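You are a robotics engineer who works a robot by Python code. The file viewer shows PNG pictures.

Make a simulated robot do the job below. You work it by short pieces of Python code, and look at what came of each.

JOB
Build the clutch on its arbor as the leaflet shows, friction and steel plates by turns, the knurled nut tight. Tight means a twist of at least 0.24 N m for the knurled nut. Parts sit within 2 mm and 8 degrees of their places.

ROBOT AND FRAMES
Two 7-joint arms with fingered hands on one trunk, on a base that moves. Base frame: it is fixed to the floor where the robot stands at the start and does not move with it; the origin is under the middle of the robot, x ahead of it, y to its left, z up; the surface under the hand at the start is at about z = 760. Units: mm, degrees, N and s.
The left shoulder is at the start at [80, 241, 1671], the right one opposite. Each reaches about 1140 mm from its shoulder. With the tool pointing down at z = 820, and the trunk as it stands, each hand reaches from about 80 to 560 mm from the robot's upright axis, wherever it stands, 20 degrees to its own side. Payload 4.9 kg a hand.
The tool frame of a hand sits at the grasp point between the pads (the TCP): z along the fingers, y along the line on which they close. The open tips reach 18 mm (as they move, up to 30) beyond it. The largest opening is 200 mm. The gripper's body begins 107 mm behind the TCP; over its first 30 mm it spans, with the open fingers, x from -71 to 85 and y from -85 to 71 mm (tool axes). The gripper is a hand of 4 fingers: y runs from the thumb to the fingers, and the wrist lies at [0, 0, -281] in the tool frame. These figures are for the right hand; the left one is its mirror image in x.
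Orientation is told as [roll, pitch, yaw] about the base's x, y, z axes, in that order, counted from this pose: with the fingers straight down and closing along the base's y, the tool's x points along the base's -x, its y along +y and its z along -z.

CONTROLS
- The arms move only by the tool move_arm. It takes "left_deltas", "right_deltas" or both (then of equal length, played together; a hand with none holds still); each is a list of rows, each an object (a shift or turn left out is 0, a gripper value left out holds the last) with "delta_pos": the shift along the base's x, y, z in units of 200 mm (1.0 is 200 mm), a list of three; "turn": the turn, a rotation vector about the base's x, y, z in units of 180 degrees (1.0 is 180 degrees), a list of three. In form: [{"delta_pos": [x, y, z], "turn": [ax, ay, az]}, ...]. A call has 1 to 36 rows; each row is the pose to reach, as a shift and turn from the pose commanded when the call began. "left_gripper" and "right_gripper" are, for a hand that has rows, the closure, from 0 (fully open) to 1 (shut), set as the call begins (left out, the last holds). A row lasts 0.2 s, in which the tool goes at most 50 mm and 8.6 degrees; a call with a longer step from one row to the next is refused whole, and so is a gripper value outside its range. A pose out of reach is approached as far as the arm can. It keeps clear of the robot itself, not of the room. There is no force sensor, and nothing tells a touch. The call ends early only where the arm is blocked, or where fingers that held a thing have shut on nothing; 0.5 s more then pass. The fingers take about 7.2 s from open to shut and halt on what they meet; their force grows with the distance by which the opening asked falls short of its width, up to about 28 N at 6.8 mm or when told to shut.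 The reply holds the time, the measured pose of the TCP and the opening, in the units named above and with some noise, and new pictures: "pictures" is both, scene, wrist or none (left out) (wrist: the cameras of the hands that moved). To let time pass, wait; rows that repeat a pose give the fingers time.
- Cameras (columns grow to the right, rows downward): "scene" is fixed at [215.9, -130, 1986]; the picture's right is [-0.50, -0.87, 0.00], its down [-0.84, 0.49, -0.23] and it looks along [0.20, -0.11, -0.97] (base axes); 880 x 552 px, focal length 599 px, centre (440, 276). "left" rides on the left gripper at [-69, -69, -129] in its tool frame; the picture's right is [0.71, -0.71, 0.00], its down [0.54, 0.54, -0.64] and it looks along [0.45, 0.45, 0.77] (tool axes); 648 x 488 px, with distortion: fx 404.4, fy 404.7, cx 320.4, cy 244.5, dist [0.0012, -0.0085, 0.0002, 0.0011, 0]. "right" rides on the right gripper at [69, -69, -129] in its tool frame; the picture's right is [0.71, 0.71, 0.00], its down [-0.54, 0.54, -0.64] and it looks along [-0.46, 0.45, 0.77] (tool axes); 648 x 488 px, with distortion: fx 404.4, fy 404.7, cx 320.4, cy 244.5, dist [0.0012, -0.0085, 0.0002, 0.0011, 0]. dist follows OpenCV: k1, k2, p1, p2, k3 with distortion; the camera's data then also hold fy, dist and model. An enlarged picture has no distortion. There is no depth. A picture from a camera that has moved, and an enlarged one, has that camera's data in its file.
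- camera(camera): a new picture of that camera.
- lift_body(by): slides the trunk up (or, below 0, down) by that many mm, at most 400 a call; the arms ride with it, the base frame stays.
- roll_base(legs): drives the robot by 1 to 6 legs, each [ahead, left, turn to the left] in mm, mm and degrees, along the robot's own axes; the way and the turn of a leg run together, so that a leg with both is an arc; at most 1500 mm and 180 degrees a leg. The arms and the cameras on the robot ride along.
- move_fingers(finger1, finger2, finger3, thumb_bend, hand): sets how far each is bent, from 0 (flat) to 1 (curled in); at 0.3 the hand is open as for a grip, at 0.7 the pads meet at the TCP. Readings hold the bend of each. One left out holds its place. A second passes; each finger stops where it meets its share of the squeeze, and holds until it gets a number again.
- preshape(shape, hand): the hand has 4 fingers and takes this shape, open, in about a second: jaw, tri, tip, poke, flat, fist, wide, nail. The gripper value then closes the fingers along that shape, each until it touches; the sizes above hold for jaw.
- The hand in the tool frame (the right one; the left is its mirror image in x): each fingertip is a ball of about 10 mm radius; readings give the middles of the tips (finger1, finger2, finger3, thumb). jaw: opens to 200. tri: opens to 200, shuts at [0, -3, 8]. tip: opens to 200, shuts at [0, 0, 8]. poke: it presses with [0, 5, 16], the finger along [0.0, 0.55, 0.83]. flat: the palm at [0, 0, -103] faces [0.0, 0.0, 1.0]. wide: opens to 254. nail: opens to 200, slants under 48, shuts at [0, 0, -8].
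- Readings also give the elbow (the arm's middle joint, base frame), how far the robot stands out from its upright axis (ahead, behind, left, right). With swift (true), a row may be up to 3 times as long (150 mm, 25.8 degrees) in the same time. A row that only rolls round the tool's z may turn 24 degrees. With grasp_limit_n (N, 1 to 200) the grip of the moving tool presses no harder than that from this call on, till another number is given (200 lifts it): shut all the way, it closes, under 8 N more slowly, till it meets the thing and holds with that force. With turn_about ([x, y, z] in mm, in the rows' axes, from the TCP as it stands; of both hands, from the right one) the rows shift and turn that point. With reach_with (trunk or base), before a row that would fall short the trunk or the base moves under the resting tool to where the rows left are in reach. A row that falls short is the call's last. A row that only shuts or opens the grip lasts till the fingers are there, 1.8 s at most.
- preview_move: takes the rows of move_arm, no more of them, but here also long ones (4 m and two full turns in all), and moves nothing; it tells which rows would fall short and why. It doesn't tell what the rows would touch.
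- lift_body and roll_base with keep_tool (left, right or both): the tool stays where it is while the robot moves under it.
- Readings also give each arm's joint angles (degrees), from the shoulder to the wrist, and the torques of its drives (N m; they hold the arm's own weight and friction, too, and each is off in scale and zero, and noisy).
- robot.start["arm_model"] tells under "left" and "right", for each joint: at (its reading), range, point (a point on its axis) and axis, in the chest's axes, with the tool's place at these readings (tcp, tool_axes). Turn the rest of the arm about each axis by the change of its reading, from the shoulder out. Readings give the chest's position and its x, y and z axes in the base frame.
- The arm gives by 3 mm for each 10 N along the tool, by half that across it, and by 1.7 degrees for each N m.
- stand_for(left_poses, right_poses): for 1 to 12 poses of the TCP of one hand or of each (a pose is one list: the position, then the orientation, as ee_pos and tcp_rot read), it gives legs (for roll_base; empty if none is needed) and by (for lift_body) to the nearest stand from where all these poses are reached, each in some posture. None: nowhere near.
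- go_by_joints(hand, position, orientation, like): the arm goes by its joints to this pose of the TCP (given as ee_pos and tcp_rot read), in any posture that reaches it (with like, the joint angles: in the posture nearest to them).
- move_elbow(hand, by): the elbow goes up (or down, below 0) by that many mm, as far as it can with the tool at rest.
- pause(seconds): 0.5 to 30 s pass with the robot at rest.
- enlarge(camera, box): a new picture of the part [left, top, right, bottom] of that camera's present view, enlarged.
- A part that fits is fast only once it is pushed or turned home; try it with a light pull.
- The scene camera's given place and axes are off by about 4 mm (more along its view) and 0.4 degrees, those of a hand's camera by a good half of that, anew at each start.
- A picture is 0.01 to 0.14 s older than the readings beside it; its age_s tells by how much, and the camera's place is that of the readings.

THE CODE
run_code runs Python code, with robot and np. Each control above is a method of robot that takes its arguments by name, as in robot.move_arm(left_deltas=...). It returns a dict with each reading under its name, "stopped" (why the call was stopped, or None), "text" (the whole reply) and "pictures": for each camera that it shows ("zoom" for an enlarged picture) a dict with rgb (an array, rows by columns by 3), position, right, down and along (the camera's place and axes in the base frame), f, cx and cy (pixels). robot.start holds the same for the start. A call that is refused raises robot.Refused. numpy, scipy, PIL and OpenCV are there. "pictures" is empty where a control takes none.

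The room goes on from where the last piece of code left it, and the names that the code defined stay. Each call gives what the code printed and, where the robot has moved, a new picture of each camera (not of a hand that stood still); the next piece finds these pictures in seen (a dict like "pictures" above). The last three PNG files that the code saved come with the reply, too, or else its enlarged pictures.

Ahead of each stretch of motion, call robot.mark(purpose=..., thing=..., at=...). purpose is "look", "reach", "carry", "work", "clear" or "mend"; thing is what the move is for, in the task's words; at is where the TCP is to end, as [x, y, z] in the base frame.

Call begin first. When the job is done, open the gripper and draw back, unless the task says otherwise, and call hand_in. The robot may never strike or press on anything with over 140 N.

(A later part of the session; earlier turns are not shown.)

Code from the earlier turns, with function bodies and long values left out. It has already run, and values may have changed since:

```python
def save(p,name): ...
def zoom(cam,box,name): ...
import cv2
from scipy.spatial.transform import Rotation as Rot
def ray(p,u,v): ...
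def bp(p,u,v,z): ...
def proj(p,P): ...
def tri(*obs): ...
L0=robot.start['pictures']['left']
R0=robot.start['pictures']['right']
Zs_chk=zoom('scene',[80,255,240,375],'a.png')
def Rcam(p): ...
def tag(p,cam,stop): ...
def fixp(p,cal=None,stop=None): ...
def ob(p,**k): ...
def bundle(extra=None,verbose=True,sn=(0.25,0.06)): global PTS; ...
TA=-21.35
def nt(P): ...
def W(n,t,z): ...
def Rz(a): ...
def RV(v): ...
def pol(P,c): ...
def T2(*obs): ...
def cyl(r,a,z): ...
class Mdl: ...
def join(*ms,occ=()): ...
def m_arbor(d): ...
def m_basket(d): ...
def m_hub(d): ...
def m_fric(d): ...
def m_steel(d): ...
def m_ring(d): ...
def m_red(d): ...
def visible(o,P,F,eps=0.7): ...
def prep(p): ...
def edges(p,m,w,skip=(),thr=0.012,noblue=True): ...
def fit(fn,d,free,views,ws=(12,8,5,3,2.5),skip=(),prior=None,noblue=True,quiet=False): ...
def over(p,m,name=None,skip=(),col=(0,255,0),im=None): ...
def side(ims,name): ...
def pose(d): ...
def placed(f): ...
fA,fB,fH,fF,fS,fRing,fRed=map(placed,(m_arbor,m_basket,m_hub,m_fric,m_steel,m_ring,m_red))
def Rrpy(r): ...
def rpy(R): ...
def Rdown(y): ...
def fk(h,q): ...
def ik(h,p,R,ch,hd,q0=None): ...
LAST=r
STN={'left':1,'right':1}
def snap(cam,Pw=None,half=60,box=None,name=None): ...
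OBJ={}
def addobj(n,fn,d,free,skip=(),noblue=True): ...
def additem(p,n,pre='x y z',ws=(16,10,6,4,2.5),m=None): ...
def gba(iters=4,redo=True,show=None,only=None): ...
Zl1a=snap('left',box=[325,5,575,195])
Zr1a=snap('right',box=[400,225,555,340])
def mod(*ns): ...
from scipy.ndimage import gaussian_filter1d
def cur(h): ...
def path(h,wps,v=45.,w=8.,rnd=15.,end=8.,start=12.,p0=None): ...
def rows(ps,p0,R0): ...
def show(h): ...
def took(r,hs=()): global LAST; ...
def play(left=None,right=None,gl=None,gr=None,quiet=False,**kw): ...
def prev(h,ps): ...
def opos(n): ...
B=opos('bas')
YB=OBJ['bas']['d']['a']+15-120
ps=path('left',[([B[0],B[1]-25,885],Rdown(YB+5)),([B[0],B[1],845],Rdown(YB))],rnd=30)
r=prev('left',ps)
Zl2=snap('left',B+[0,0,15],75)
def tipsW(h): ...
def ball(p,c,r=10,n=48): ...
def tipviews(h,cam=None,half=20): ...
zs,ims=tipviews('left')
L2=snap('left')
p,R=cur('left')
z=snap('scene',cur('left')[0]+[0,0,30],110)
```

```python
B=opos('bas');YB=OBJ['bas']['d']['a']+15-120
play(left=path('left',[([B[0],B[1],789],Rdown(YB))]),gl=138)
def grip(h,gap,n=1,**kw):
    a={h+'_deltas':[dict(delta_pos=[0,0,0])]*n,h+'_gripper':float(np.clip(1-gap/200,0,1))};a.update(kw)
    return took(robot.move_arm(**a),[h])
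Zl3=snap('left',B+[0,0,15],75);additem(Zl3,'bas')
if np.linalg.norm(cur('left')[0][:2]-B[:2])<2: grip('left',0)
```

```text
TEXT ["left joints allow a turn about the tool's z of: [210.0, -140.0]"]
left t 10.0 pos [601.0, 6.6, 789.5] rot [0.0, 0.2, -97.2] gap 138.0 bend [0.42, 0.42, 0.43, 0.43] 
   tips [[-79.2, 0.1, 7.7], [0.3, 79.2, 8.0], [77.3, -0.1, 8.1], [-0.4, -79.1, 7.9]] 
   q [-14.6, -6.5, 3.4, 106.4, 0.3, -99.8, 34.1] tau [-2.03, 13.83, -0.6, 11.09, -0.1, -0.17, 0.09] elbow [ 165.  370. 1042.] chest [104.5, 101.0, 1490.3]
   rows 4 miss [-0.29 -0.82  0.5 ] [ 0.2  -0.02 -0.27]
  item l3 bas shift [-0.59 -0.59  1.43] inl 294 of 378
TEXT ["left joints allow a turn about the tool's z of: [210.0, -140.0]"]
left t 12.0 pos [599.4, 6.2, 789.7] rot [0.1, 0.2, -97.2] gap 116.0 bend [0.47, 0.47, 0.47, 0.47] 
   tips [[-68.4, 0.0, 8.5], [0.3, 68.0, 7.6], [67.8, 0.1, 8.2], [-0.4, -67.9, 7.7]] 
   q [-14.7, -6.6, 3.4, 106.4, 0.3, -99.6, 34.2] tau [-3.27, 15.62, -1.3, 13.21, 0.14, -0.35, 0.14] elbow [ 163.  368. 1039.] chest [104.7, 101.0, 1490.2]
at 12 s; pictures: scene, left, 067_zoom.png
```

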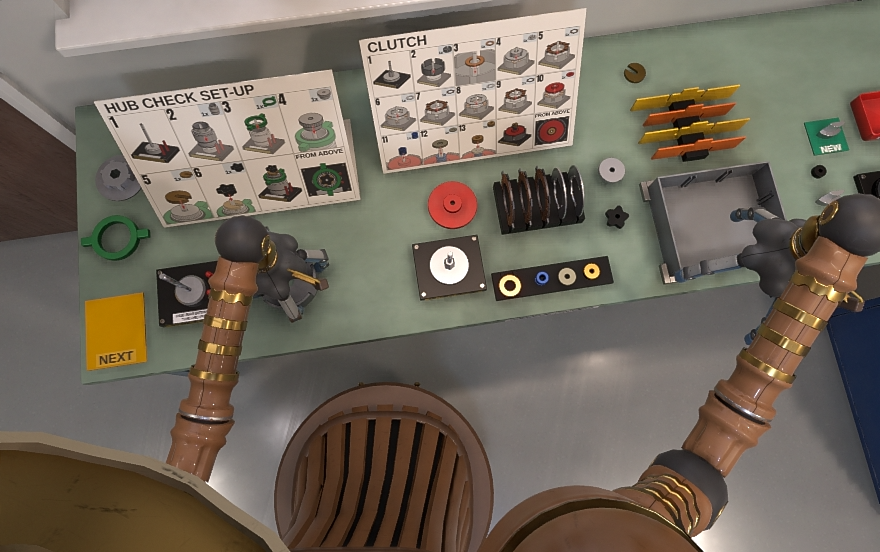

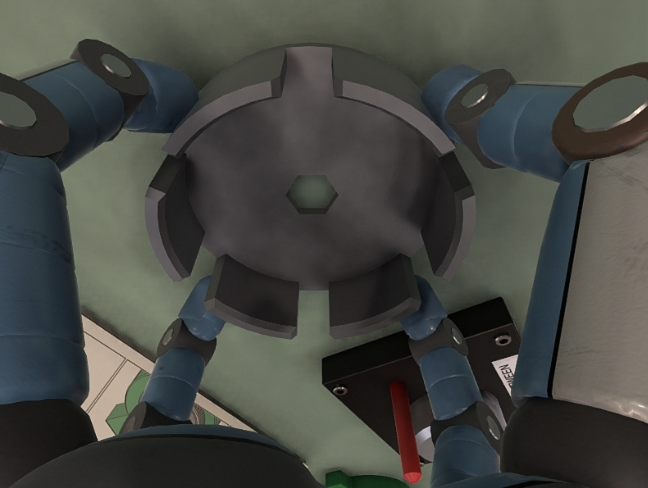

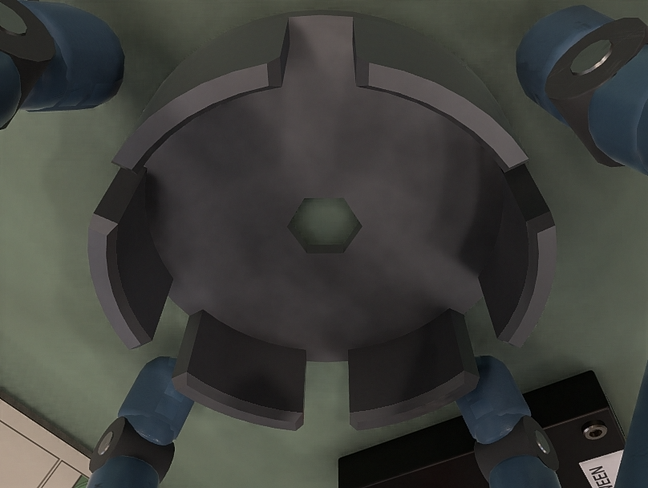

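```python
gba(4,show=['arb','bas'])
def inhand(h,d):
    """pose of a fitted part in the tool frame"""
    p,R=cur(h);Ro,to=pose(d);return R.T@Ro,R.T@(to-p)
def held(h,d,G):
    p,R=cur(h);t=p+R@G[1];return {**d,'x':t[0],'y':t[1],'z':t[2],'R0':R@G[0],'rx':0,'ry':0,'rz':0,'a':0}
def tool_for(G,t,Ro): R=Ro@G[0].T;return np.array(t,float)-R@G[1],R
def rel(d,ang=0,per=60):
    Ro,t=pose(d);a=OBJ['arb']['d'];yaw=np.degrees(np.arctan2(Ro[1,0],Ro[0,0]))
    print('  to arbor: offset',t-opos('arb'),'tilt',np.degrees(Ro[:2,2]),'turn %.2f'%((yaw-a['a']-ang+per/2)%per-per/2))
Zl4=snap('left',B+[0,0,15],75)
d=fit(fB,{**OBJ['bas']['d'],'rx':0,'ry':0},'x y z rx ry a',[Zl4],ws=(16,10,6,4,2.5));GB=inhand('left',d);print(GB[1])
A=opos('arb');AA=OBJ['arb']['d']['a']
pt,Rt=tool_for(GB,A+[0,0,106],Rz(AA));p,R=cur('left');print(pt,rpy(Rt))
robot.mark(purpose='carry',thing='clutch basket',at=[float(x) for x in pt-[0,0,106]])
play(left=path('left',[(p+[0,0,45],None,25),(p+(pt-p)*[.5,.5,1]+[0,0,4],Rz(-14)@R),(pt,Rt)],v=40,rnd=35))
Zl5=snap('left',A+[0,0,115],80)
d=fit(fB,held('left',d,GB),'x y z rx ry rz',[Zl5],ws=(16,10,6,4,2.5));GB=inhand('left',d);print(GB[1]);rel(d)
over(Zl5,join(fB(d),mod('arb')),'a.png')
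```

```text
scene [-2.28  2.22 -2.84 -0.44  0.32  0.14] sd [0.78 1.07 2.03 0.04 0.03 0.03]
left [ 2.63 -2.13 -0.41  0.11  0.19  0.07] sd [0.36 1.15 1.38 0.05 0.05 0.05]
right [-1.08  0.01 -2.28 -0.14 -0.04  0.06] sd [0.71 1.26 1.53 0.06 0.06 0.05]
arb {'x': 459.02, 'y': -297.63, 'z': 786.99, 'a': -21.45, 'rd': 40.08, 'rh': 11.56, 'rh2': 8.09, 'h1': 27.7, 'h2': 30.92, 'rt': 4.01, 'ht': 91.13, 'rs': 4.36, 'hs': -11.26, 'sx': 51.18, 'sy': 61.25} sd [0.38 0.35 1.77]
bas {'x': 601.07, 'y': 7.22, 'z': 756.87, 'a': 8.13, 'rh': 12.01, 'hf': 4.95, 'ro': 62.19, 'ri': 55.88, 'h1': 35.15, 'h2': 38.18, 'w': 22.27, 'c': 1.68} sd [0.32 0.31 1.77]
[('s0', 'arb', 239, 0.69), ('s0', 'tw', 120, 0.65), ('s0', 'wa', 120, 0.58), ('s0', 'nut', 120, 0.93), ('r1', 'nut', 120, 0.59)]
{'x': 600.86, 'y': 7.25, 'z': 758.06, 'rx': 0.07, 'ry': 0.06, 'a': 7.91} vis 361 found 342 inl 280 med 0.22
[ 1.11  1.26 31.65]
[ 457.22 -297.78  924.64] [   0.17    0.14 -126.56]
TEXT ["left joints allow a turn about the tool's z of: [190.0, -180.0]"]
left t 20.4 pos [457.8, -298.2, 926.3] rot [0.4, -0.2, -126.5] gap 115.9 bend [0.47, 0.47, 0.47, 0.47] 
   tips [[-68.4, 0.0, 8.5], [0.3, 68.0, 7.6], [67.8, 0.1, 8.2], [-0.4, -67.9, 7.7]] 
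   q [85.3, -51.4, -91.4, 93.0, -51.1, -92.5, -3.2] tau [-1.99, -28.37, -14.32, 8.65, -0.13, -0.17, 0.11] elbow [ 134.   15. 1210.] chest [103.3, 97.3, 1489.9]
   rows 14 miss [ 0.58 -0.42  1.66] [-0.41  0.02  0.06]
{'x': 457.79, 'y': -299.63, 'z': 894.18, 'rx': 0.08, 'ry': 0.1, 'rz': 0.38} vis 364 found 349 inl 285 med 0.22
[-1.05  0.62 32.13]
  to arbor: offset [ -1.23  -2.   107.18] tilt [0.12 0.33] turn 0.44
at 20 s; pictures: scene, left, a.png
```

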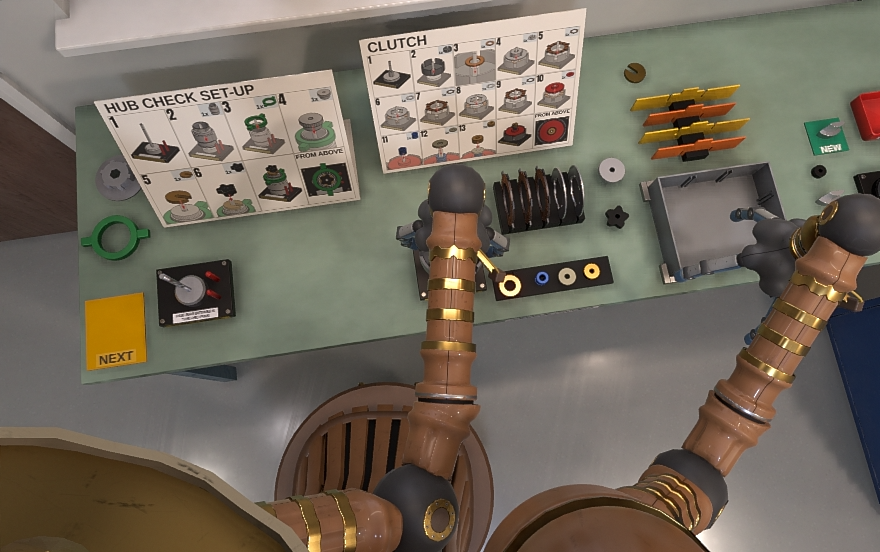

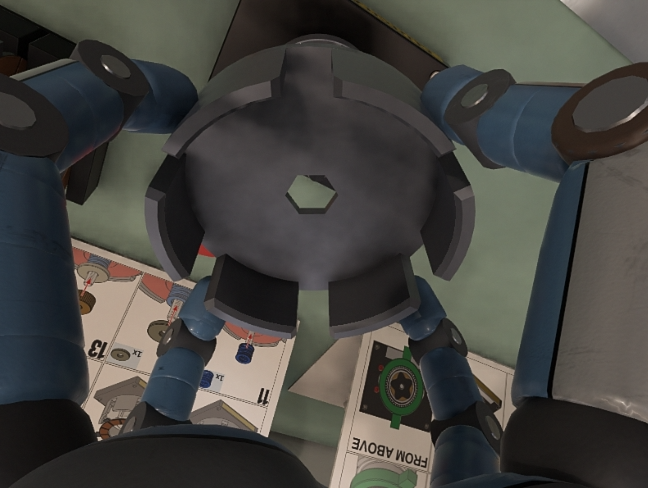

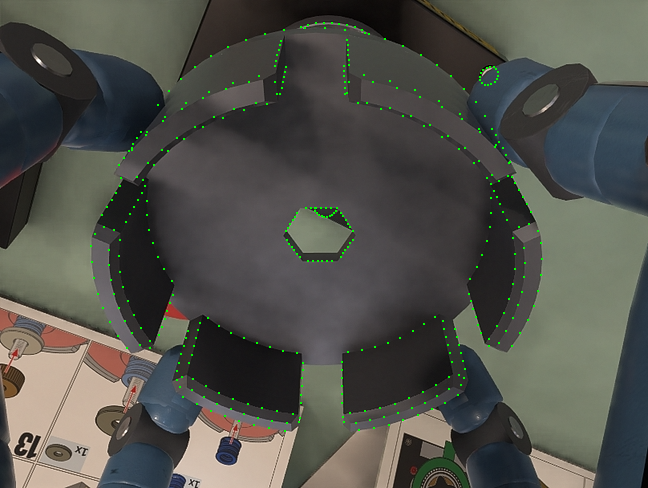

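```python
recs=[(L0,[579.0,-102.6,1122.1],[0.1,0.1,0.0]),(Zl1a,[552.3,-273.1,944.8],[0.1,0.1,-30.0]),(Zl2,[600.2,10.9,841.6],[-0.2,0.1,-96.6]),(Zl3,[601.0,6.6,789.5],[0.0,0.2,-97.2]),(Zl4,[599.4,6.2,789.7],[0.1,0.2,-97.2]),(Zl5,[457.8,-298.2,926.3],[0.4,-0.2,-126.5]),(R0,[444.1,-682.0,1154.8],[0.1,0.1,0]),(Zr1a,[146.3,-708.0,975.0],[0.1,0.1,-30.0])]
for z,p,r in recs:
    R=Rrpy(r);print(z['position'],R.T@(z['position']-p),R.T@z['along']*1000,R.T@z['right']*1000)
```

```text
[ 648.9 -170.6 1251.5] [ -69.67  -67.77 -129.64] [454.66 453.86 766.39] [ 707.1 -707.1   -0.8]
[ 578.6 -369.1 1073.2] [ -70.55  -69.76 -128.65] [454.83 453.17 766.69] [ 705.95 -708.26   -0.2 ]
[524.4 -50.2 970.1] [ -69.18  -68.72 -128.38] [452.74 455.69 766.41] [ 707.58 -706.61    2.1 ]
[522.9 -53.3 918.4] [ -68.77  -69.98 -129.14] [453.54 455.71 765.89] [ 706.58 -707.64    2.57]
[522.6 -52.7 917.7] [ -67.61  -68.59 -128.36] [453.39 455.51 766.08] [ 707.86 -706.29    1.04]
[ 360.3 -312.3 1054.2] [ -69.78  -69.1  -128.14] [453.79 454.02 766.81] [ 707.06 -707.19    0.29]
[ 374.4 -750.2 1284.4] [  69.93  -67.97 -129.6 ] [-455.84  453.26  766.1 ] [707.   707.2    2.37]
[  51.6 -732.6 1104.1] [  69.94  -68.43 -129.1 ] [-454.98  453.53  766.4 ] [706.96 707.28   1.07]
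at 20 s; pictures: none, as the robot has not moved
```

```python
s4,c4=np.sin(np.radians(40)),np.cos(np.radians(40));k7=np.sqrt(.5)
MOUNT={'left':(np.array([-69.1,-69.1,-128.9]),np.array([[k7,-k7,0],[k7*c4,k7*c4,-s4],[k7*s4,k7*s4,c4]]).T),'right':(np.array([69.1,-69.1,-128.9]),np.array([[k7,k7,0],[-k7*c4,k7*c4,-s4],[-k7*s4,k7*s4,c4]]).T)}
_cc={}
def tcp_of(p):
    t,Rm=MOUNT[p['cam']];R=Rcam(p)@Rm.T;return p['position']-R@t,R
def cur(h):
    k=(h,STN[h])
    if k not in _cc: _cc[k]=tcp_of(snap(h))
    return _cc[k][0].copy(),_cc[k][1].copy()
GB=inhand('left',d);print(GB[1],cur('left')[0],rpy(cur('left')[1]))
pt,Rt=tool_for(GB,A+[0,0,38],Rz(AA))
play(left=path('left',[(pt,Rt)],v=25))
Zl6=snap('left',A+[0,0,55],80)
d=fit(fB,held('left',d,GB),'x y z rx ry rz',[Zl6],ws=(16,10,6,4,2.5));GB=inhand('left',d);print(GB[1]);rel(d)
Zl6t=snap('left',A+[0,0,70],32)
side([over(Zl6,join(fB(d),mod('arb'))),over(Zl6t,join(fB(d),mod('arb')))],'a.png')
```

```text
[-0.22  0.72 31.27] [ 457.26 -298.8   925.43] [   0.37   -0.26 -126.49]
TEXT ["left joints allow a turn about the tool's z of: [190.0, -180.0]"]
left t 22.0 pos [461.1, -296.0, 855.6] rot [0.0, 0.1, -127.4] gap 115.9 bend [0.47, 0.47, 0.47, 0.47] 
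   tips [[-68.4, 0.0, 8.5], [0.3, 68.0, 7.6], [67.8, 0.1, 8.2], [-0.4, -67.9, 7.7]] 
   q [86.5, -48.2, -88.9, 86.0, -48.3, -86.3, -1.5] tau [-2.85, -28.52, -13.38, 9.07, -0.14, -0.28, 0.03] elbow [ 147.   27. 1193.] chest [103.4, 97.3, 1490.0]
   rows 5 miss [ 0.95  0.58 -0.63] [ 0.23  0.21 -0.42]
{'x': 459.84, 'y': -296.92, 'z': 824.36, 'rx': 0.03, 'ry': 0.02, 'rz': -0.05} vis 364 found 346 inl 279 med 0.25
[-0.21  0.7  31.27]
  to arbor: offset [ 0.82  0.71 37.36] tilt [ 0.22 -0.26] turn -0.46
at 22 s; pictures: scene, left, a.png
```

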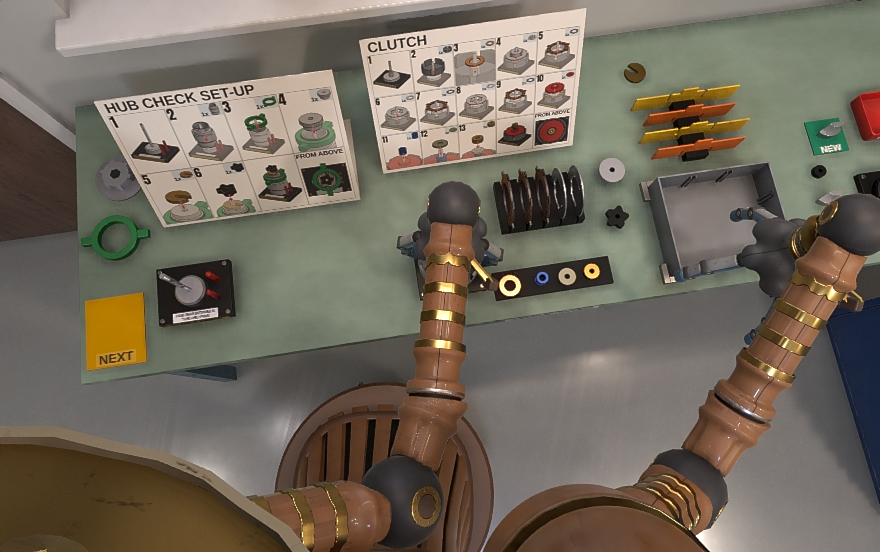

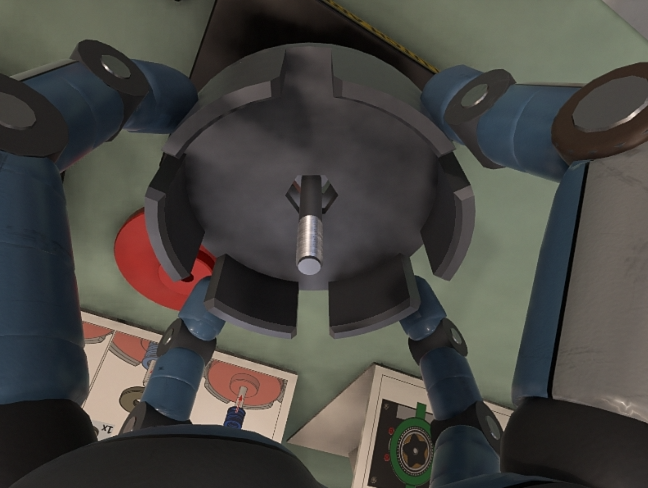

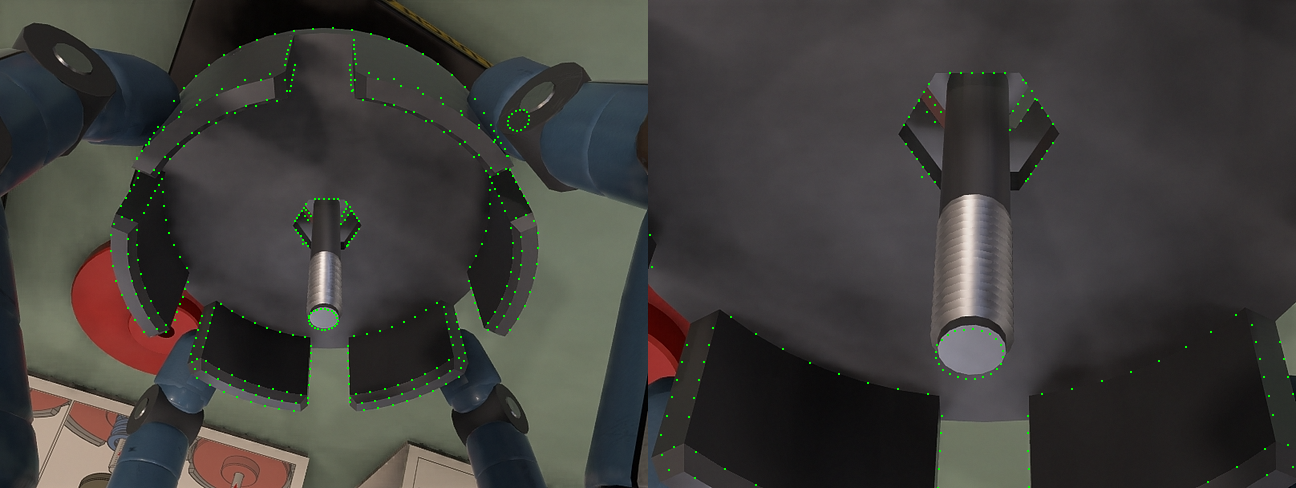

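```python
def maskout(p,*ms,grow=5):
    q=fixp(p);M=np.zeros(p['rgb'].shape[:2],np.uint8)
    for m in ms:
        for t in proj(q,m.F.reshape(-1,3)).reshape(-1,3,2): cv2.fillConvexPoly(M,np.round(t).astype(np.int32),1)
    p['_mask']=cv2.dilate(M,np.ones((grow,grow),np.uint8))>0
def keeponly(p,c,rad):
    q=fixp(p);u,v=proj(q,c)[0];s=rad*p['f']/((c-q['position'])@q['along']);yy,xx=np.mgrid[:p['rgb'].shape[0],:p['rgb'].shape[1]]
    p['_mask']=np.hypot(xx-u,yy-v)>s
keeponly(Zl6t,A+[0,0,91],6);additem(Zl6t,'arb',pre='x y',ws=(6,4,2.5));gba(4,show=['arb'])
A=opos('arb')
d=fit(fB,held('left',d,GB),'x y z rx ry rz',[Zl6],ws=(6,4,2.5));GB=inhand('left',d);rel(d)
pt,Rt=tool_for(GB,A+[0,0,0.3],Rz(AA))
play(left=path('left',[(pt,Rt)],v=7,start=6,end=4))
Zl7=snap('left',A+[0,0,20],80)
d=fit(fB,held('left',d,GB),'x y z rx ry rz',[Zl7],ws=(16,10,6,4,2.5));print(inhand('left',d)[1]);rel(d)
over(Zl7,join(fB(d),mod('arb')),'a.png')
```

```text
item l6 arb shift [-0.73  0.2   0.  ] inl 24 of 24
scene [-2.4   2.43 -3.05 -0.44  0.32  0.16] sd [0.72 1.04 1.86 0.04 0.03 0.03]
left [ 2.71 -1.97 -0.33  0.11  0.18  0.07] sd [0.28 1.14 1.36 0.05 0.05 0.05]
right [-0.84 -0.16 -2.32 -0.14 -0.05  0.07] sd [0.63 1.2  1.44 0.06 0.06 0.05]
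arb {'x': 458.91, 'y': -297.43, 'z': 786.87, 'a': -21.47, 'rd': 40.09, 'rh': 11.56, 'rh2': 8.09, 'h1': 27.71, 'h2': 30.93, 'rt': 4.0, 'ht': 91.14, 'rs': 4.36, 'hs': -11.26, 'sx': 51.19, 'sy': 61.27} sd [0.26 0.26 1.76]
l6 [-0.09  0.15 -0.02 -0.02 -0.01  0.  ]
[('s0', 'arb', 239, 0.66), ('s0', 'tw', 120, 0.65), ('s0', 'wa', 120, 0.59), ('s0', 'nut', 120, 0.95), ('r1', 'nut', 120, 0.58), ('l6', 'arb', 24, 0.14)]
{'x': 460.19, 'y': -296.96, 'z': 824.56, 'rx': -0.01, 'ry': -0.02, 'rz': -0.01} vis 365 found 347 inl 278 med 0.25
  to arbor: offset [ 1.28  0.47 37.69] tilt [ 0.2  -0.25] turn -0.46
TEXT ["left joints allow a turn about the tool's z of: [190.0, -180.0]"]
left t 23.5 pos [457.4, -296.8, 818.5] rot [0.5, 0.5, -126.8] gap 115.8 bend [0.47, 0.47, 0.47, 0.47] 
   tips [[-67.3, 1.2, 8.4], [0.3, 68.0, 7.6], [67.8, 0.1, 8.2], [-0.4, -67.9, 7.7]] 
   q [87.0, -46.7, -87.8, 81.7, -47.3, -82.1, 0.8] tau [-3.56, -29.34, -12.75, 7.44, 0.5, -0.84, 0.08] elbow [ 148.   37. 1177.] chest [103.7, 97.6, 1490.0]
   rows 6 miss [0.15 0.49 0.91] [ 0.2  -0.28  0.09]
{'x': 459.24, 'y': -296.7, 'z': 787.95, 'rx': -0.05, 'ry': -0.02, 'rz': -0.14} vis 367 found 331 inl 266 med 0.24
[ 0.1   0.94 31.2 ]
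  to arbor: offset [0.33 0.73 1.08] tilt [-0.31 -0.15] turn -0.04
at 23 s; pictures: scene, left, a.png
```

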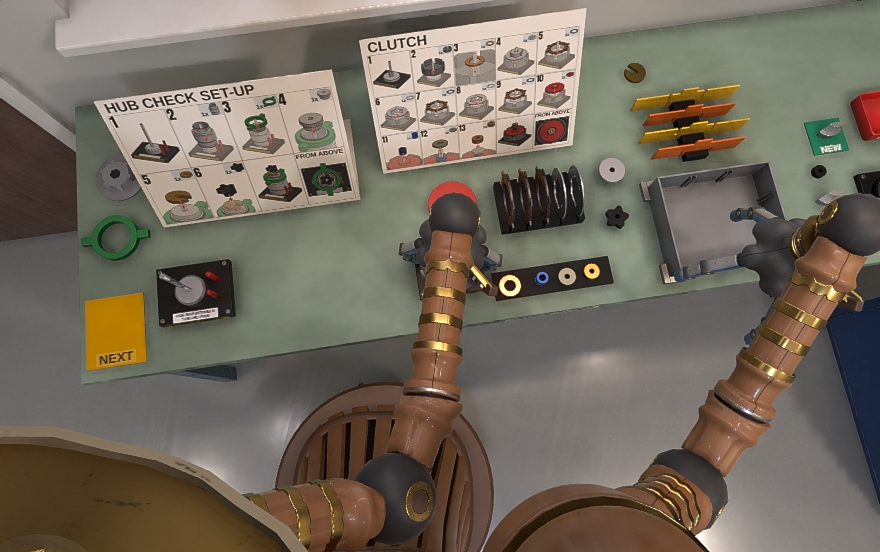

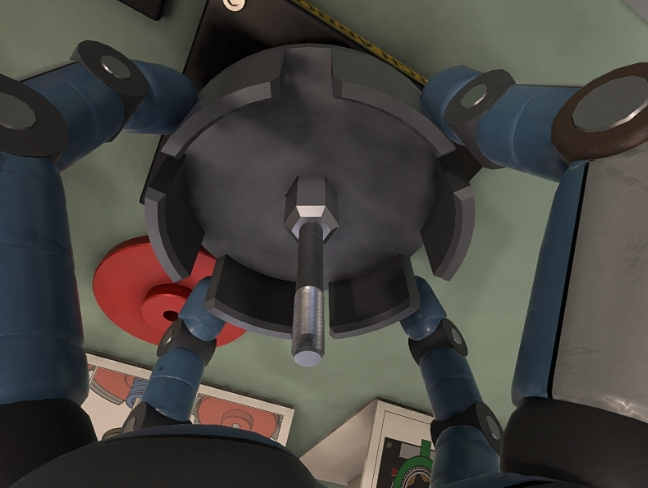

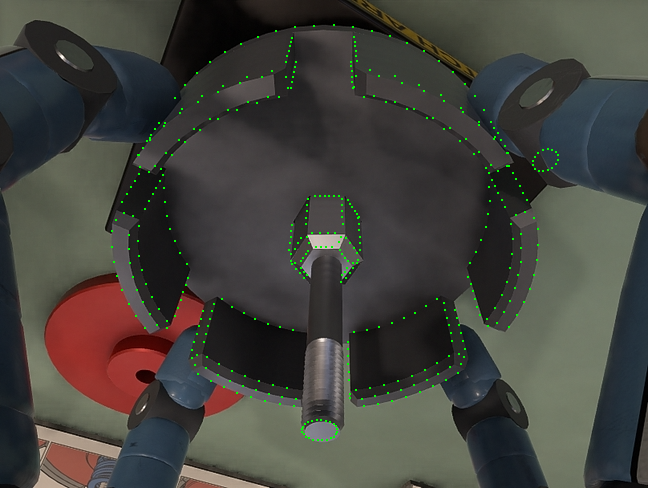

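```python
L7=snap('left')
def intool(p,u,v,axis,val):
    o,dd=ray(fixp(p),u,v);t,R=tcp_of(p);o=R.T@(o-t);dd=R.T@dd;return o+dd*(val-o[axis])/dd[axis]
for lat in (-10,-12):
    print('gap150 DIP',intool(L2,75,37,1,lat),intool(L2,520,60,0,lat),'PIP',intool(L2,655,97,0,lat))
    print('gap124 DIP',intool(L7,115,65,1,lat),intool(L7,477,95,0,lat),'PIP',intool(L7,618,103,0,lat),'far DIP',intool(L7,170,338,0,lat))
    print('gap200 DIP',intool(L0,590,5,0,lat),'PIP',intool(L0,628,98,0,lat))
q=fixp(Zs_chk);c=bp(q,570,161,805);o,dd=ray(q,448,97);s=((c-o)[:2]@dd[:2])/(dd[:2]@dd[:2]);print('check rod',nt(c),nt(o+s*dd))
robot.mark(purpose='clear',thing='clutch basket',at=[float(A[0]),float(A[1]),915])
grip('left',140)
Zl8=snap('left',A+[0,0,20],80)
d=fit(fB,d,'x y z rx ry rz',[Zl8],ws=(16,10,6,4,2.5));rel(d);dBs=d
```

```text
gap150 DIP [-95.07 -10.   -14.28] [-10.   -88.01 -17.07] PIP [-10.   -95.93 -58.99]
gap124 DIP [-84.24 -10.   -12.87] [-10.   -74.8  -17.16] PIP [-10.   -91.57 -54.38] far DIP [-10.    82.18 -13.96]
gap200 DIP [ -10.   -105.95  -17.58] PIP [-10.   -93.56 -55.  ]
gap150 DIP [-94.23 -12.   -17.92] [-12.   -87.49 -20.87] PIP [-12.   -95.14 -61.36]
gap124 DIP [-83.73 -12.   -16.57] [-12.   -74.71 -20.96] PIP [-12.  -90.9 -56.9] far DIP [-12.    76.89 -17.86]
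gap200 DIP [ -12.   -104.81  -21.36] PIP [-12.   -92.84 -57.5 ]
check rod [560.03 417.82 805.  ] [561.12 417.07 925.63]
TEXT ["left joints allow a turn about the tool's z of: [190.0, -180.0]"]
left t 24.8 pos [455.8, -296.8, 819.7] rot [0.4, 0.1, -126.8] gap 139.6 bend [0.42, 0.42, 0.42, 0.43] 
   tips [[-78.9, 1.2, 7.7], [-0.4, 80.3, 7.6], [79.8, 0.0, 7.8], [0.2, -80.1, 8.0]] 
   q [87.0, -46.7, -87.8, 81.7, -47.2, -82.1, 0.7] tau [-2.07, -24.25, -10.58, 6.13, -0.29, -0.27, 0.06] elbow [ 149.   36. 1183.] chest [103.5, 97.9, 1490.5]
{'x': 460.12, 'y': -297.3, 'z': 788.02, 'rx': -0.17, 'ry': 0.4, 'rz': 0.09} vis 376 found 341 inl 284 med 0.24
  to arbor: offset [1.21 0.13 1.15] tilt [ 0.12 -0.03] turn 0.20
at 25 s; pictures: scene, left, 092_zoom.png
```

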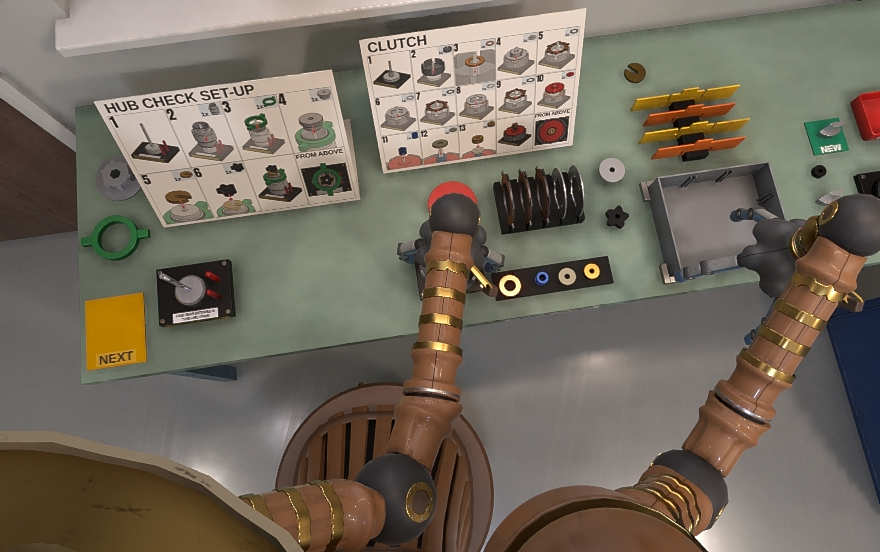

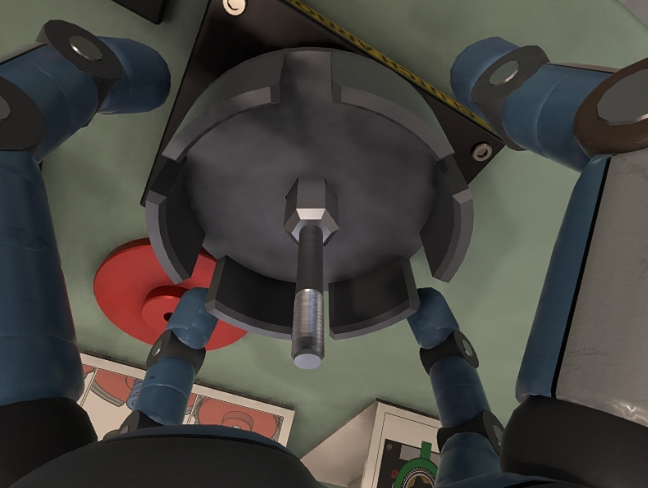

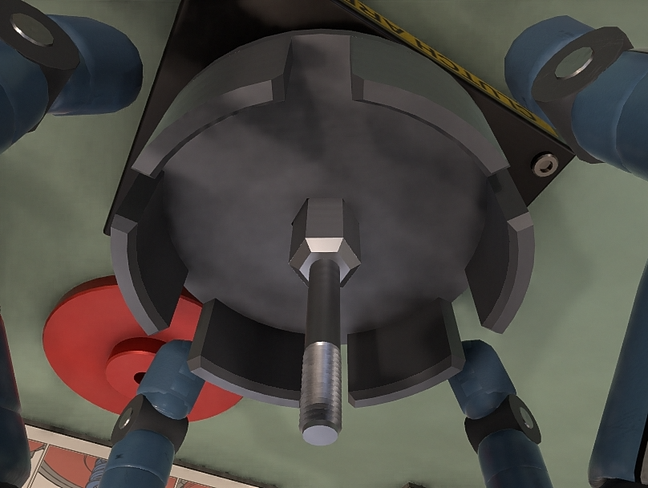

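```python
da=fit(lambda d:join(fA(d),occ=[fB(dBs)]),OBJ['arb']['d'],'x y z',[Zl8],ws=(6,4,2.5));print('basket rel arbor in the same view',pose(dBs)[1]-pose(da)[1])
p,R=cur('left')
play(left=path('left',[([p[0],p[1],912],None)],end=20))
Hh=opos('hub');YH=OBJ['hub']['d']['a']-180;print(nt(Hh),YH)
psl=path('left',[(W(680,250,922),Rdown(-145)),(W(690,580,915),Rdown(YH)),([Hh[0],Hh[1],845],Rdown(YH))],rnd=70)
prev('left',psl)
TW=opos('tw')
psr=path('right',[(TW*[1,1,0]+W(-10,-60,880),Rdown(TA)),(TW*[1,1,0]+[0,0,850],Rdown(TA))],rnd=40,v=25)
prev('right',psr);print(nt(TW),len(psl),len(psr))
print(np.array([nt(p) for p,_ in psl]).round(0).tolist())
```

```text
{'x': 460.52, 'y': -297.02, 'z': 787.36} vis 111 found 110 inl 105 med 0.16
basket rel arbor in the same view [-0.4  -0.28  0.66]
TEXT ["left joints allow a turn about the tool's z of: [190.0, -180.0]"]
left t 26.3 pos [458.5, -297.4, 913.1] rot [0.4, 0.1, -126.8] gap 139.7 bend [0.42, 0.42, 0.42, 0.42] 
   tips [[-78.9, 1.2, 7.7], [-0.4, 80.3, 7.6], [79.8, 0.0, 7.8], [0.2, -80.1, 8.0]] 
   q [85.3, -50.4, -91.3, 91.8, -50.4, -91.6, -2.7] tau [-2.5, -25.29, -11.99, 6.21, -0.29, -0.32, 0.18] elbow [ 136.   18. 1208.] chest [103.4, 97.9, 1490.8]
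   rows 5 miss [ 0.93 -0.59  0.38] [-0.02 -0.06  0.03]
[845.04 566.24 756.85] -159.31220152681624
preview 23 left hand would fall short: row 9, 10, 11, 12, 13, 14, 15, 16, 17, 18, 19, 20, 21, 22, 23 (row 9: joint 1 at its end (1 is at the shoulder); short by 23.0 mm and 1.0 degrees; another posture of the arm reaches the last pose; with reach_with the robot looks for a place from which the rows are in reach)
left fingertips at the last pose, as now bent (base frame): [[919.0, 192.0, 837.0], [1021.0, 146.0, 836.0], [1067.0, 249.0, 836.0], [964.0, 296.0, 836.0]]
preview 18 every row is in reach
right fingertips at the last pose, as now bent (base frame): [[259.0, -344.0, 842.0], [400.0, -283.0, 842.0], [462.0, -424.0, 842.0], [320.0, -487.0, 843.0]]
[ 475.76 -227.86  776.5 ] 23 18
[[541.0, -98.0, 913.0], [550.0, -74.0, 913.0], [564.0, -40.0, 914.0], [580.0, 1.0, 915.0], [597.0, 43.0, 916.0], [614.0, 84.0, 918.0], [630.0, 126.0, 919.0], [647.0, 167.0, 920.0], [663.0, 209.0, 921.0], [675.0, 251.0, 921.0], [681.0, 296.0, 921.0], [683.0, 340.0, 920.0], [684.0, 385.0, 919.0], [685.0, 429.0, 918.0], [687.0, 474.0, 917.0], [689.0, 519.0, 916.0], [699.0, 561.0, 911.0], [736.0, 575.0, 894.0], [772.0, 573.0, 878.0], [801.0, 570.0, 865.0], [823.0, 568.0, 855.0], [838.0, 567.0, 848.0], [845.0, 566.0, 845.0]]
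at 26 s; pictures: scene, left
```

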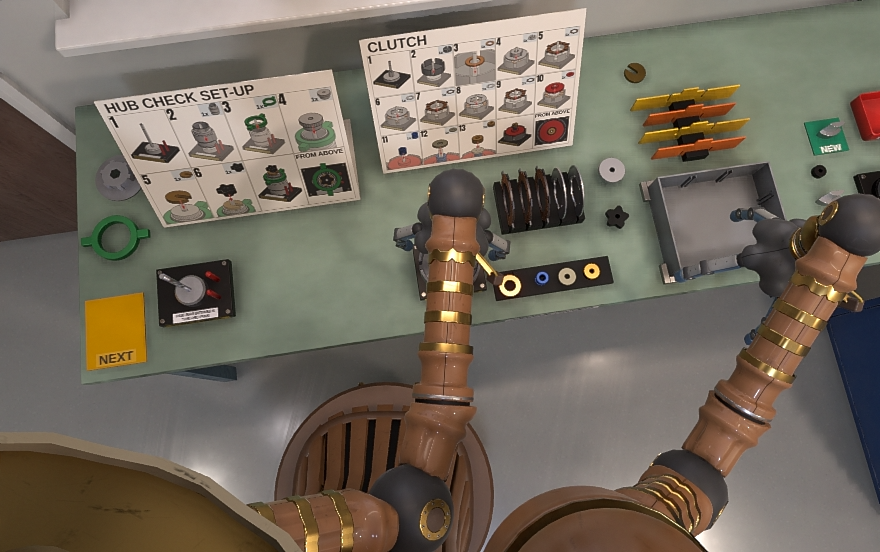

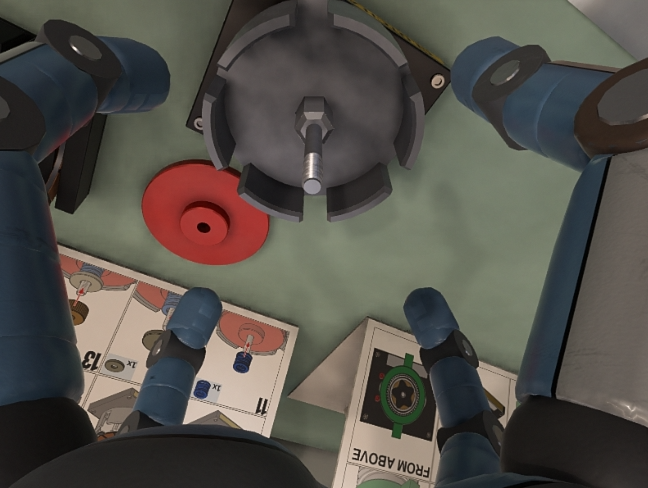

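```python
Zl9=snap('left',A+[0,0,20],85);Zl9r=snap('left',opos('red')+[0,0,10],60)
def chest(): return np.array(LAST['chest position']),np.array(LAST['chest axes']).T
def fkW(h,q): c,Rc=chest();p,R,pts=fk(h,q);return c+Rc@p,Rc@R,[c+Rc@x for x in pts]
def ikW(h,p,R,q0=None): return ik(h,np.array(p,float),R,chest()[0],LAST['robot x, y, heading'][2],q0)
q0=np.array(LAST['left_joint angles'])
for tgt,y in [(W(660,230,925),-145),(W(690,580,915),YH)]:
    q1,e,_=ikW('left',tgt,Rdown(y));print(q1,e)
    for u in np.linspace(0,1,11):
        p,R,pts=fkW('left',q0+(q1-q0)*u);tp=np.array(LAST['left_fingertips'])@R.T+p
        print('  ',nt(p).round(0),rpy(R).round(0),'lowest tip',tp[:,2].min().round(0),'elbow',nt(pts[3]).round(0))
```

```text
[  53.1    24.37  -74.88  106.8    25.3  -111.72    5.31] 0.05671697900865047
   [ 531. -108.  915.] [   1.    0. -127.] lowest tip 907.0 elbow [ 132.   15. 1207.]
   [512. -70. 868.] [  -1.   -0. -127.] lowest tip 859.0 elbow [ 125.   57. 1163.]
   [503. -27. 832.] [  -3.   -0. -128.] lowest tip 820.0 elbow [ 123.  104. 1126.]
   [502.  19. 806.] [  -4.   -0. -129.] lowest tip 794.0 elbow [ 129.  153. 1095.]
   [510.  64. 792.] [  -4.   -0. -129.] lowest tip 778.0 elbow [ 141.  205. 1071.]
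   [526. 107. 789.] [  -4.   -0. -131.] lowest tip 775.0 elbow [ 161.  257. 1054.]
   [548. 146. 796.] [  -4.   -0. -132.] lowest tip 783.0 elbow [ 186.  307. 1046.]
   [574. 179. 814.] [  -3.   -0. -135.] lowest tip 802.0 elbow [ 218.  355. 1045.]
   [603. 205. 842.] [  -2.   -0. -138.] lowest tip 832.0 elbow [ 255.  398. 1052.]
   [632. 223. 879.] [  -1.   -0. -141.] lowest tip 870.0 elbow [ 295.  436. 1066.]
   [659. 233. 924.] [  -0.    0. -145.] lowest tip 916.0 elbow [ 339.  468. 1089.]
[  -7.67   23.14   51.69   96.43  -19.43 -110.18  -87.8 ] 0.05721088117893861
   [ 531. -108.  915.] [   1.    0. -127.] lowest tip 907.0 elbow [ 132.   15. 1207.]
   [441.  -3. 801.] [ -11.    3. -135.] lowest tip 778.0 elbow [  94.   70. 1158.]
   [382. 128. 728.] [ -22.    5. -141.] lowest tip 692.0 elbow [  73.  133. 1117.]
   [358. 267. 694.] [ -29.    6. -145.] lowest tip 649.0 elbow [  71.  199. 1084.]
   [368. 396. 693.] [ -34.    7. -147.] lowest tip 642.0 elbow [  88.  261. 1061.]
   [405. 504. 717.] [ -35.    8. -148.] lowest tip 665.0 elbow [ 121.  315. 1047.]
   [459. 581. 757.] [ -33.    8. -149.] lowest tip 707.0 elbow [ 166.  354. 1042.]
   [521. 627. 803.] [ -29.    7. -150.] lowest tip 758.0 elbow [ 219.  377. 1045.]
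   [583. 641. 848.] [ -21.    5. -151.] lowest tip 813.0 elbow [ 274.  381. 1055.]
   [640. 626. 887.] [ -12.    3. -154.] lowest tip 863.0 elbow [ 327.  367. 1070.]
   [688. 583. 916.] [  -0.    0. -159.] lowest tip 908.0 elbow [ 372.  336. 1090.]
at 26 s; pictures: 102_zoom.png, 104_zoom.png
```

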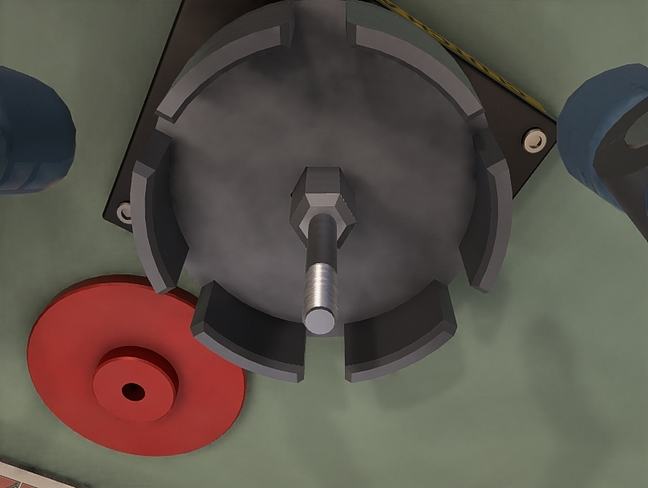

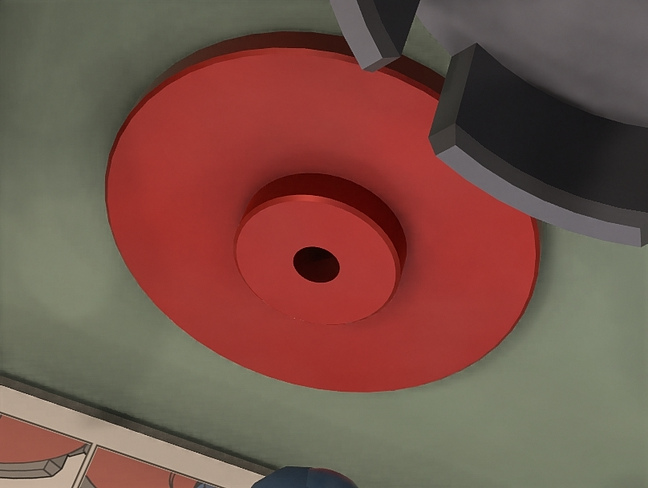

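```python
for via in [[(560,40,915),(540,230,870)],[(520,40,915),(480,230,860)],[(480,40,915),(420,230,860)],[(560,40,915),(580,230,900)]]:
    wp=[(W(*v),Rdown(-135)) for v in via]+[(W(680,330,915),Rdown(-150)),(W(690,580,915),Rdown(YH)),([Hh[0],Hh[1],845],Rdown(YH))]
    print(via);prev('left',path('left',wp,rnd=70))
```

```text
[(560, 40, 915), (540, 230, 870)]
preview 24 every row is in reach
left fingertips at the last pose, as now bent (base frame): [[919.0, 192.0, 837.0], [1021.0, 146.0, 836.0], [1067.0, 249.0, 836.0], [964.0, 296.0, 836.0]]
[(520, 40, 915), (480, 230, 860)]
preview 25 every row is in reach
left fingertips at the last pose, as now bent (base frame): [[919.0, 192.0, 837.0], [1021.0, 146.0, 836.0], [1067.0, 249.0, 836.0], [964.0, 296.0, 836.0]]
[(480, 40, 915), (420, 230, 860)]
preview 27 left hand would fall short: row 15, 16, 17, 18, 19, 20, 21, 22, 23 (row 15: joint 1 at its end (1 is at the shoulder); short by 28.0 mm and 2.0 degrees; another posture of the arm reaches the last pose; with reach_with the robot looks for a place from which the rows are in reach)
left fingertips at the last pose, as now bent (base frame): [[919.0, 192.0, 837.0], [1021.0, 146.0, 836.0], [1067.0, 249.0, 836.0], [964.0, 296.0, 836.0]]
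[(560, 40, 915), (580, 230, 900)]
preview 23 left hand would fall short: row 11, 12, 13, 14, 15, 16, 17, 18, 19, 20, 21, 22, 23 (row 11: joint 1 at its end (1 is at the shoulder); short by 27.0 mm and 3.0 degrees; another posture of the arm reaches the last pose; with reach_with the robot looks for a place from which the rows are in reach)
left fingertips at the last pose, as now bent (base frame): [[919.0, 192.0, 837.0], [1021.0, 146.0, 836.0], [1067.0, 249.0, 836.0], [964.0, 296.0, 836.0]]
at 26 s; pictures: scene
```

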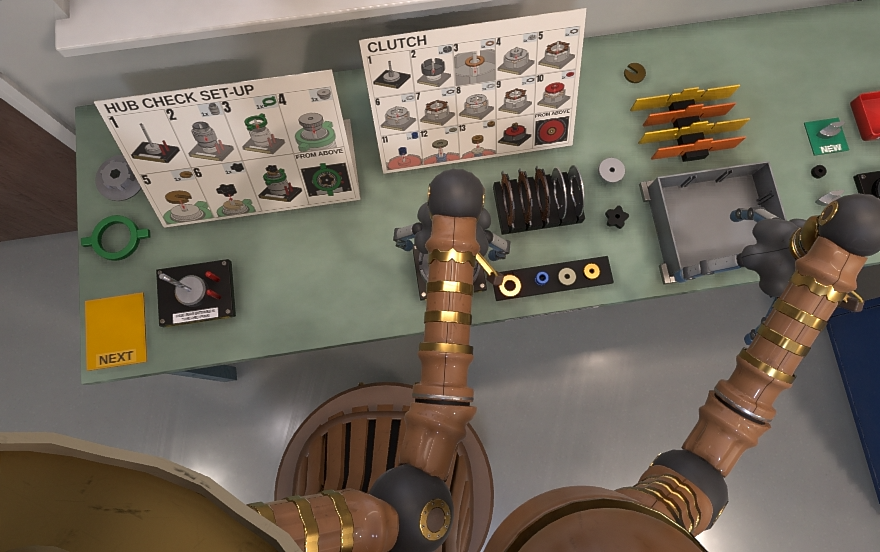

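```python
wp=[(W(560,40,915),Rdown(-135)),(W(540,230,870),Rdown(-135)),(W(680,330,915),Rdown(-150)),(W(690,580,915),Rdown(YH)),([Hh[0],Hh[1],845],Rdown(YH))]
psl=path('left',wp,rnd=70)
psr=path('right',[(TW*[1,1,0]+W(-10,-60,880),Rdown(TA)),(TW*[1,1,0]+[0,0,850],Rdown(TA))],rnd=40,v=19)
robot.mark(purpose='reach',thing='thrust washer (right hand) and hub (left hand)',at=[float(TW[0]),float(TW[1]),784])
play(left=psl,right=psr,gl=84,gr=70)
Zl10=snap('left',Hh+[0,0,10],65);Zr2=snap('right',TW,40);Zr2a=snap('right',A+[0,0,35],80)
over(Zl10,mod('hub'),'a.png');side([over(Zr2,mod('tw','spr')),over(Zr2a,join(mod('arb'),fB(dBs)))],'b.png')
```

```text
TEXT ["left joints allow a turn about the tool's z of: [140.0, -230.0]", "right joints allow a turn about the tool's z of: [250.0, -160.0]"]
left t 36.8 pos [991.3, 220.6, 844.8] rot [-0.1, -0.1, -159.3] gap 83.2 bend [0.53, 0.53, 0.53, 0.53] 
   tips [[-50.3, 0.2, 8.3], [0.5, 52.7, 7.6], [51.4, -0.3, 8.1], [0.1, -51.7, 7.4]] 
   q [56.7, 48.5, -70.8, 60.3, 45.3, -83.3, -40.3] tau [-2.75, 36.81, 8.04, 6.22, -0.13, -0.24, 0.11] elbow [ 432.  588. 1204.] chest [107.8, 102.6, 1490.0]
   rows 24 miss [-1.02  0.89  0.93] [ 0.08  0.01 -0.07]
right t 36.8 pos [360.0, -384.0, 851.1] rot [-0.1, 0.1, -21.5] gap 68.1 bend [0.56, 0.56, 0.56, 0.57] 
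   tips [[43.7, 0.1, 7.6], [0.0, 43.9, 7.8], [-44.3, 0.1, 7.7], [-0.1, -43.6, 9.2]] 
   q [75.4, 60.9, -123.8, 115.9, 48.0, -77.1, -43.8] tau [-0.48, 26.34, 9.25, 11.55, -0.23, 0.11, 0.03] elbow [ 173. -489. 1253.] chest [107.8, 102.6, 1490.0]
   rows 24 miss [0.55 0.59 2.09] [-0.05  0.18 -0.27]
at 37 s; pictures: scene, right, left, a.png, b.png
```

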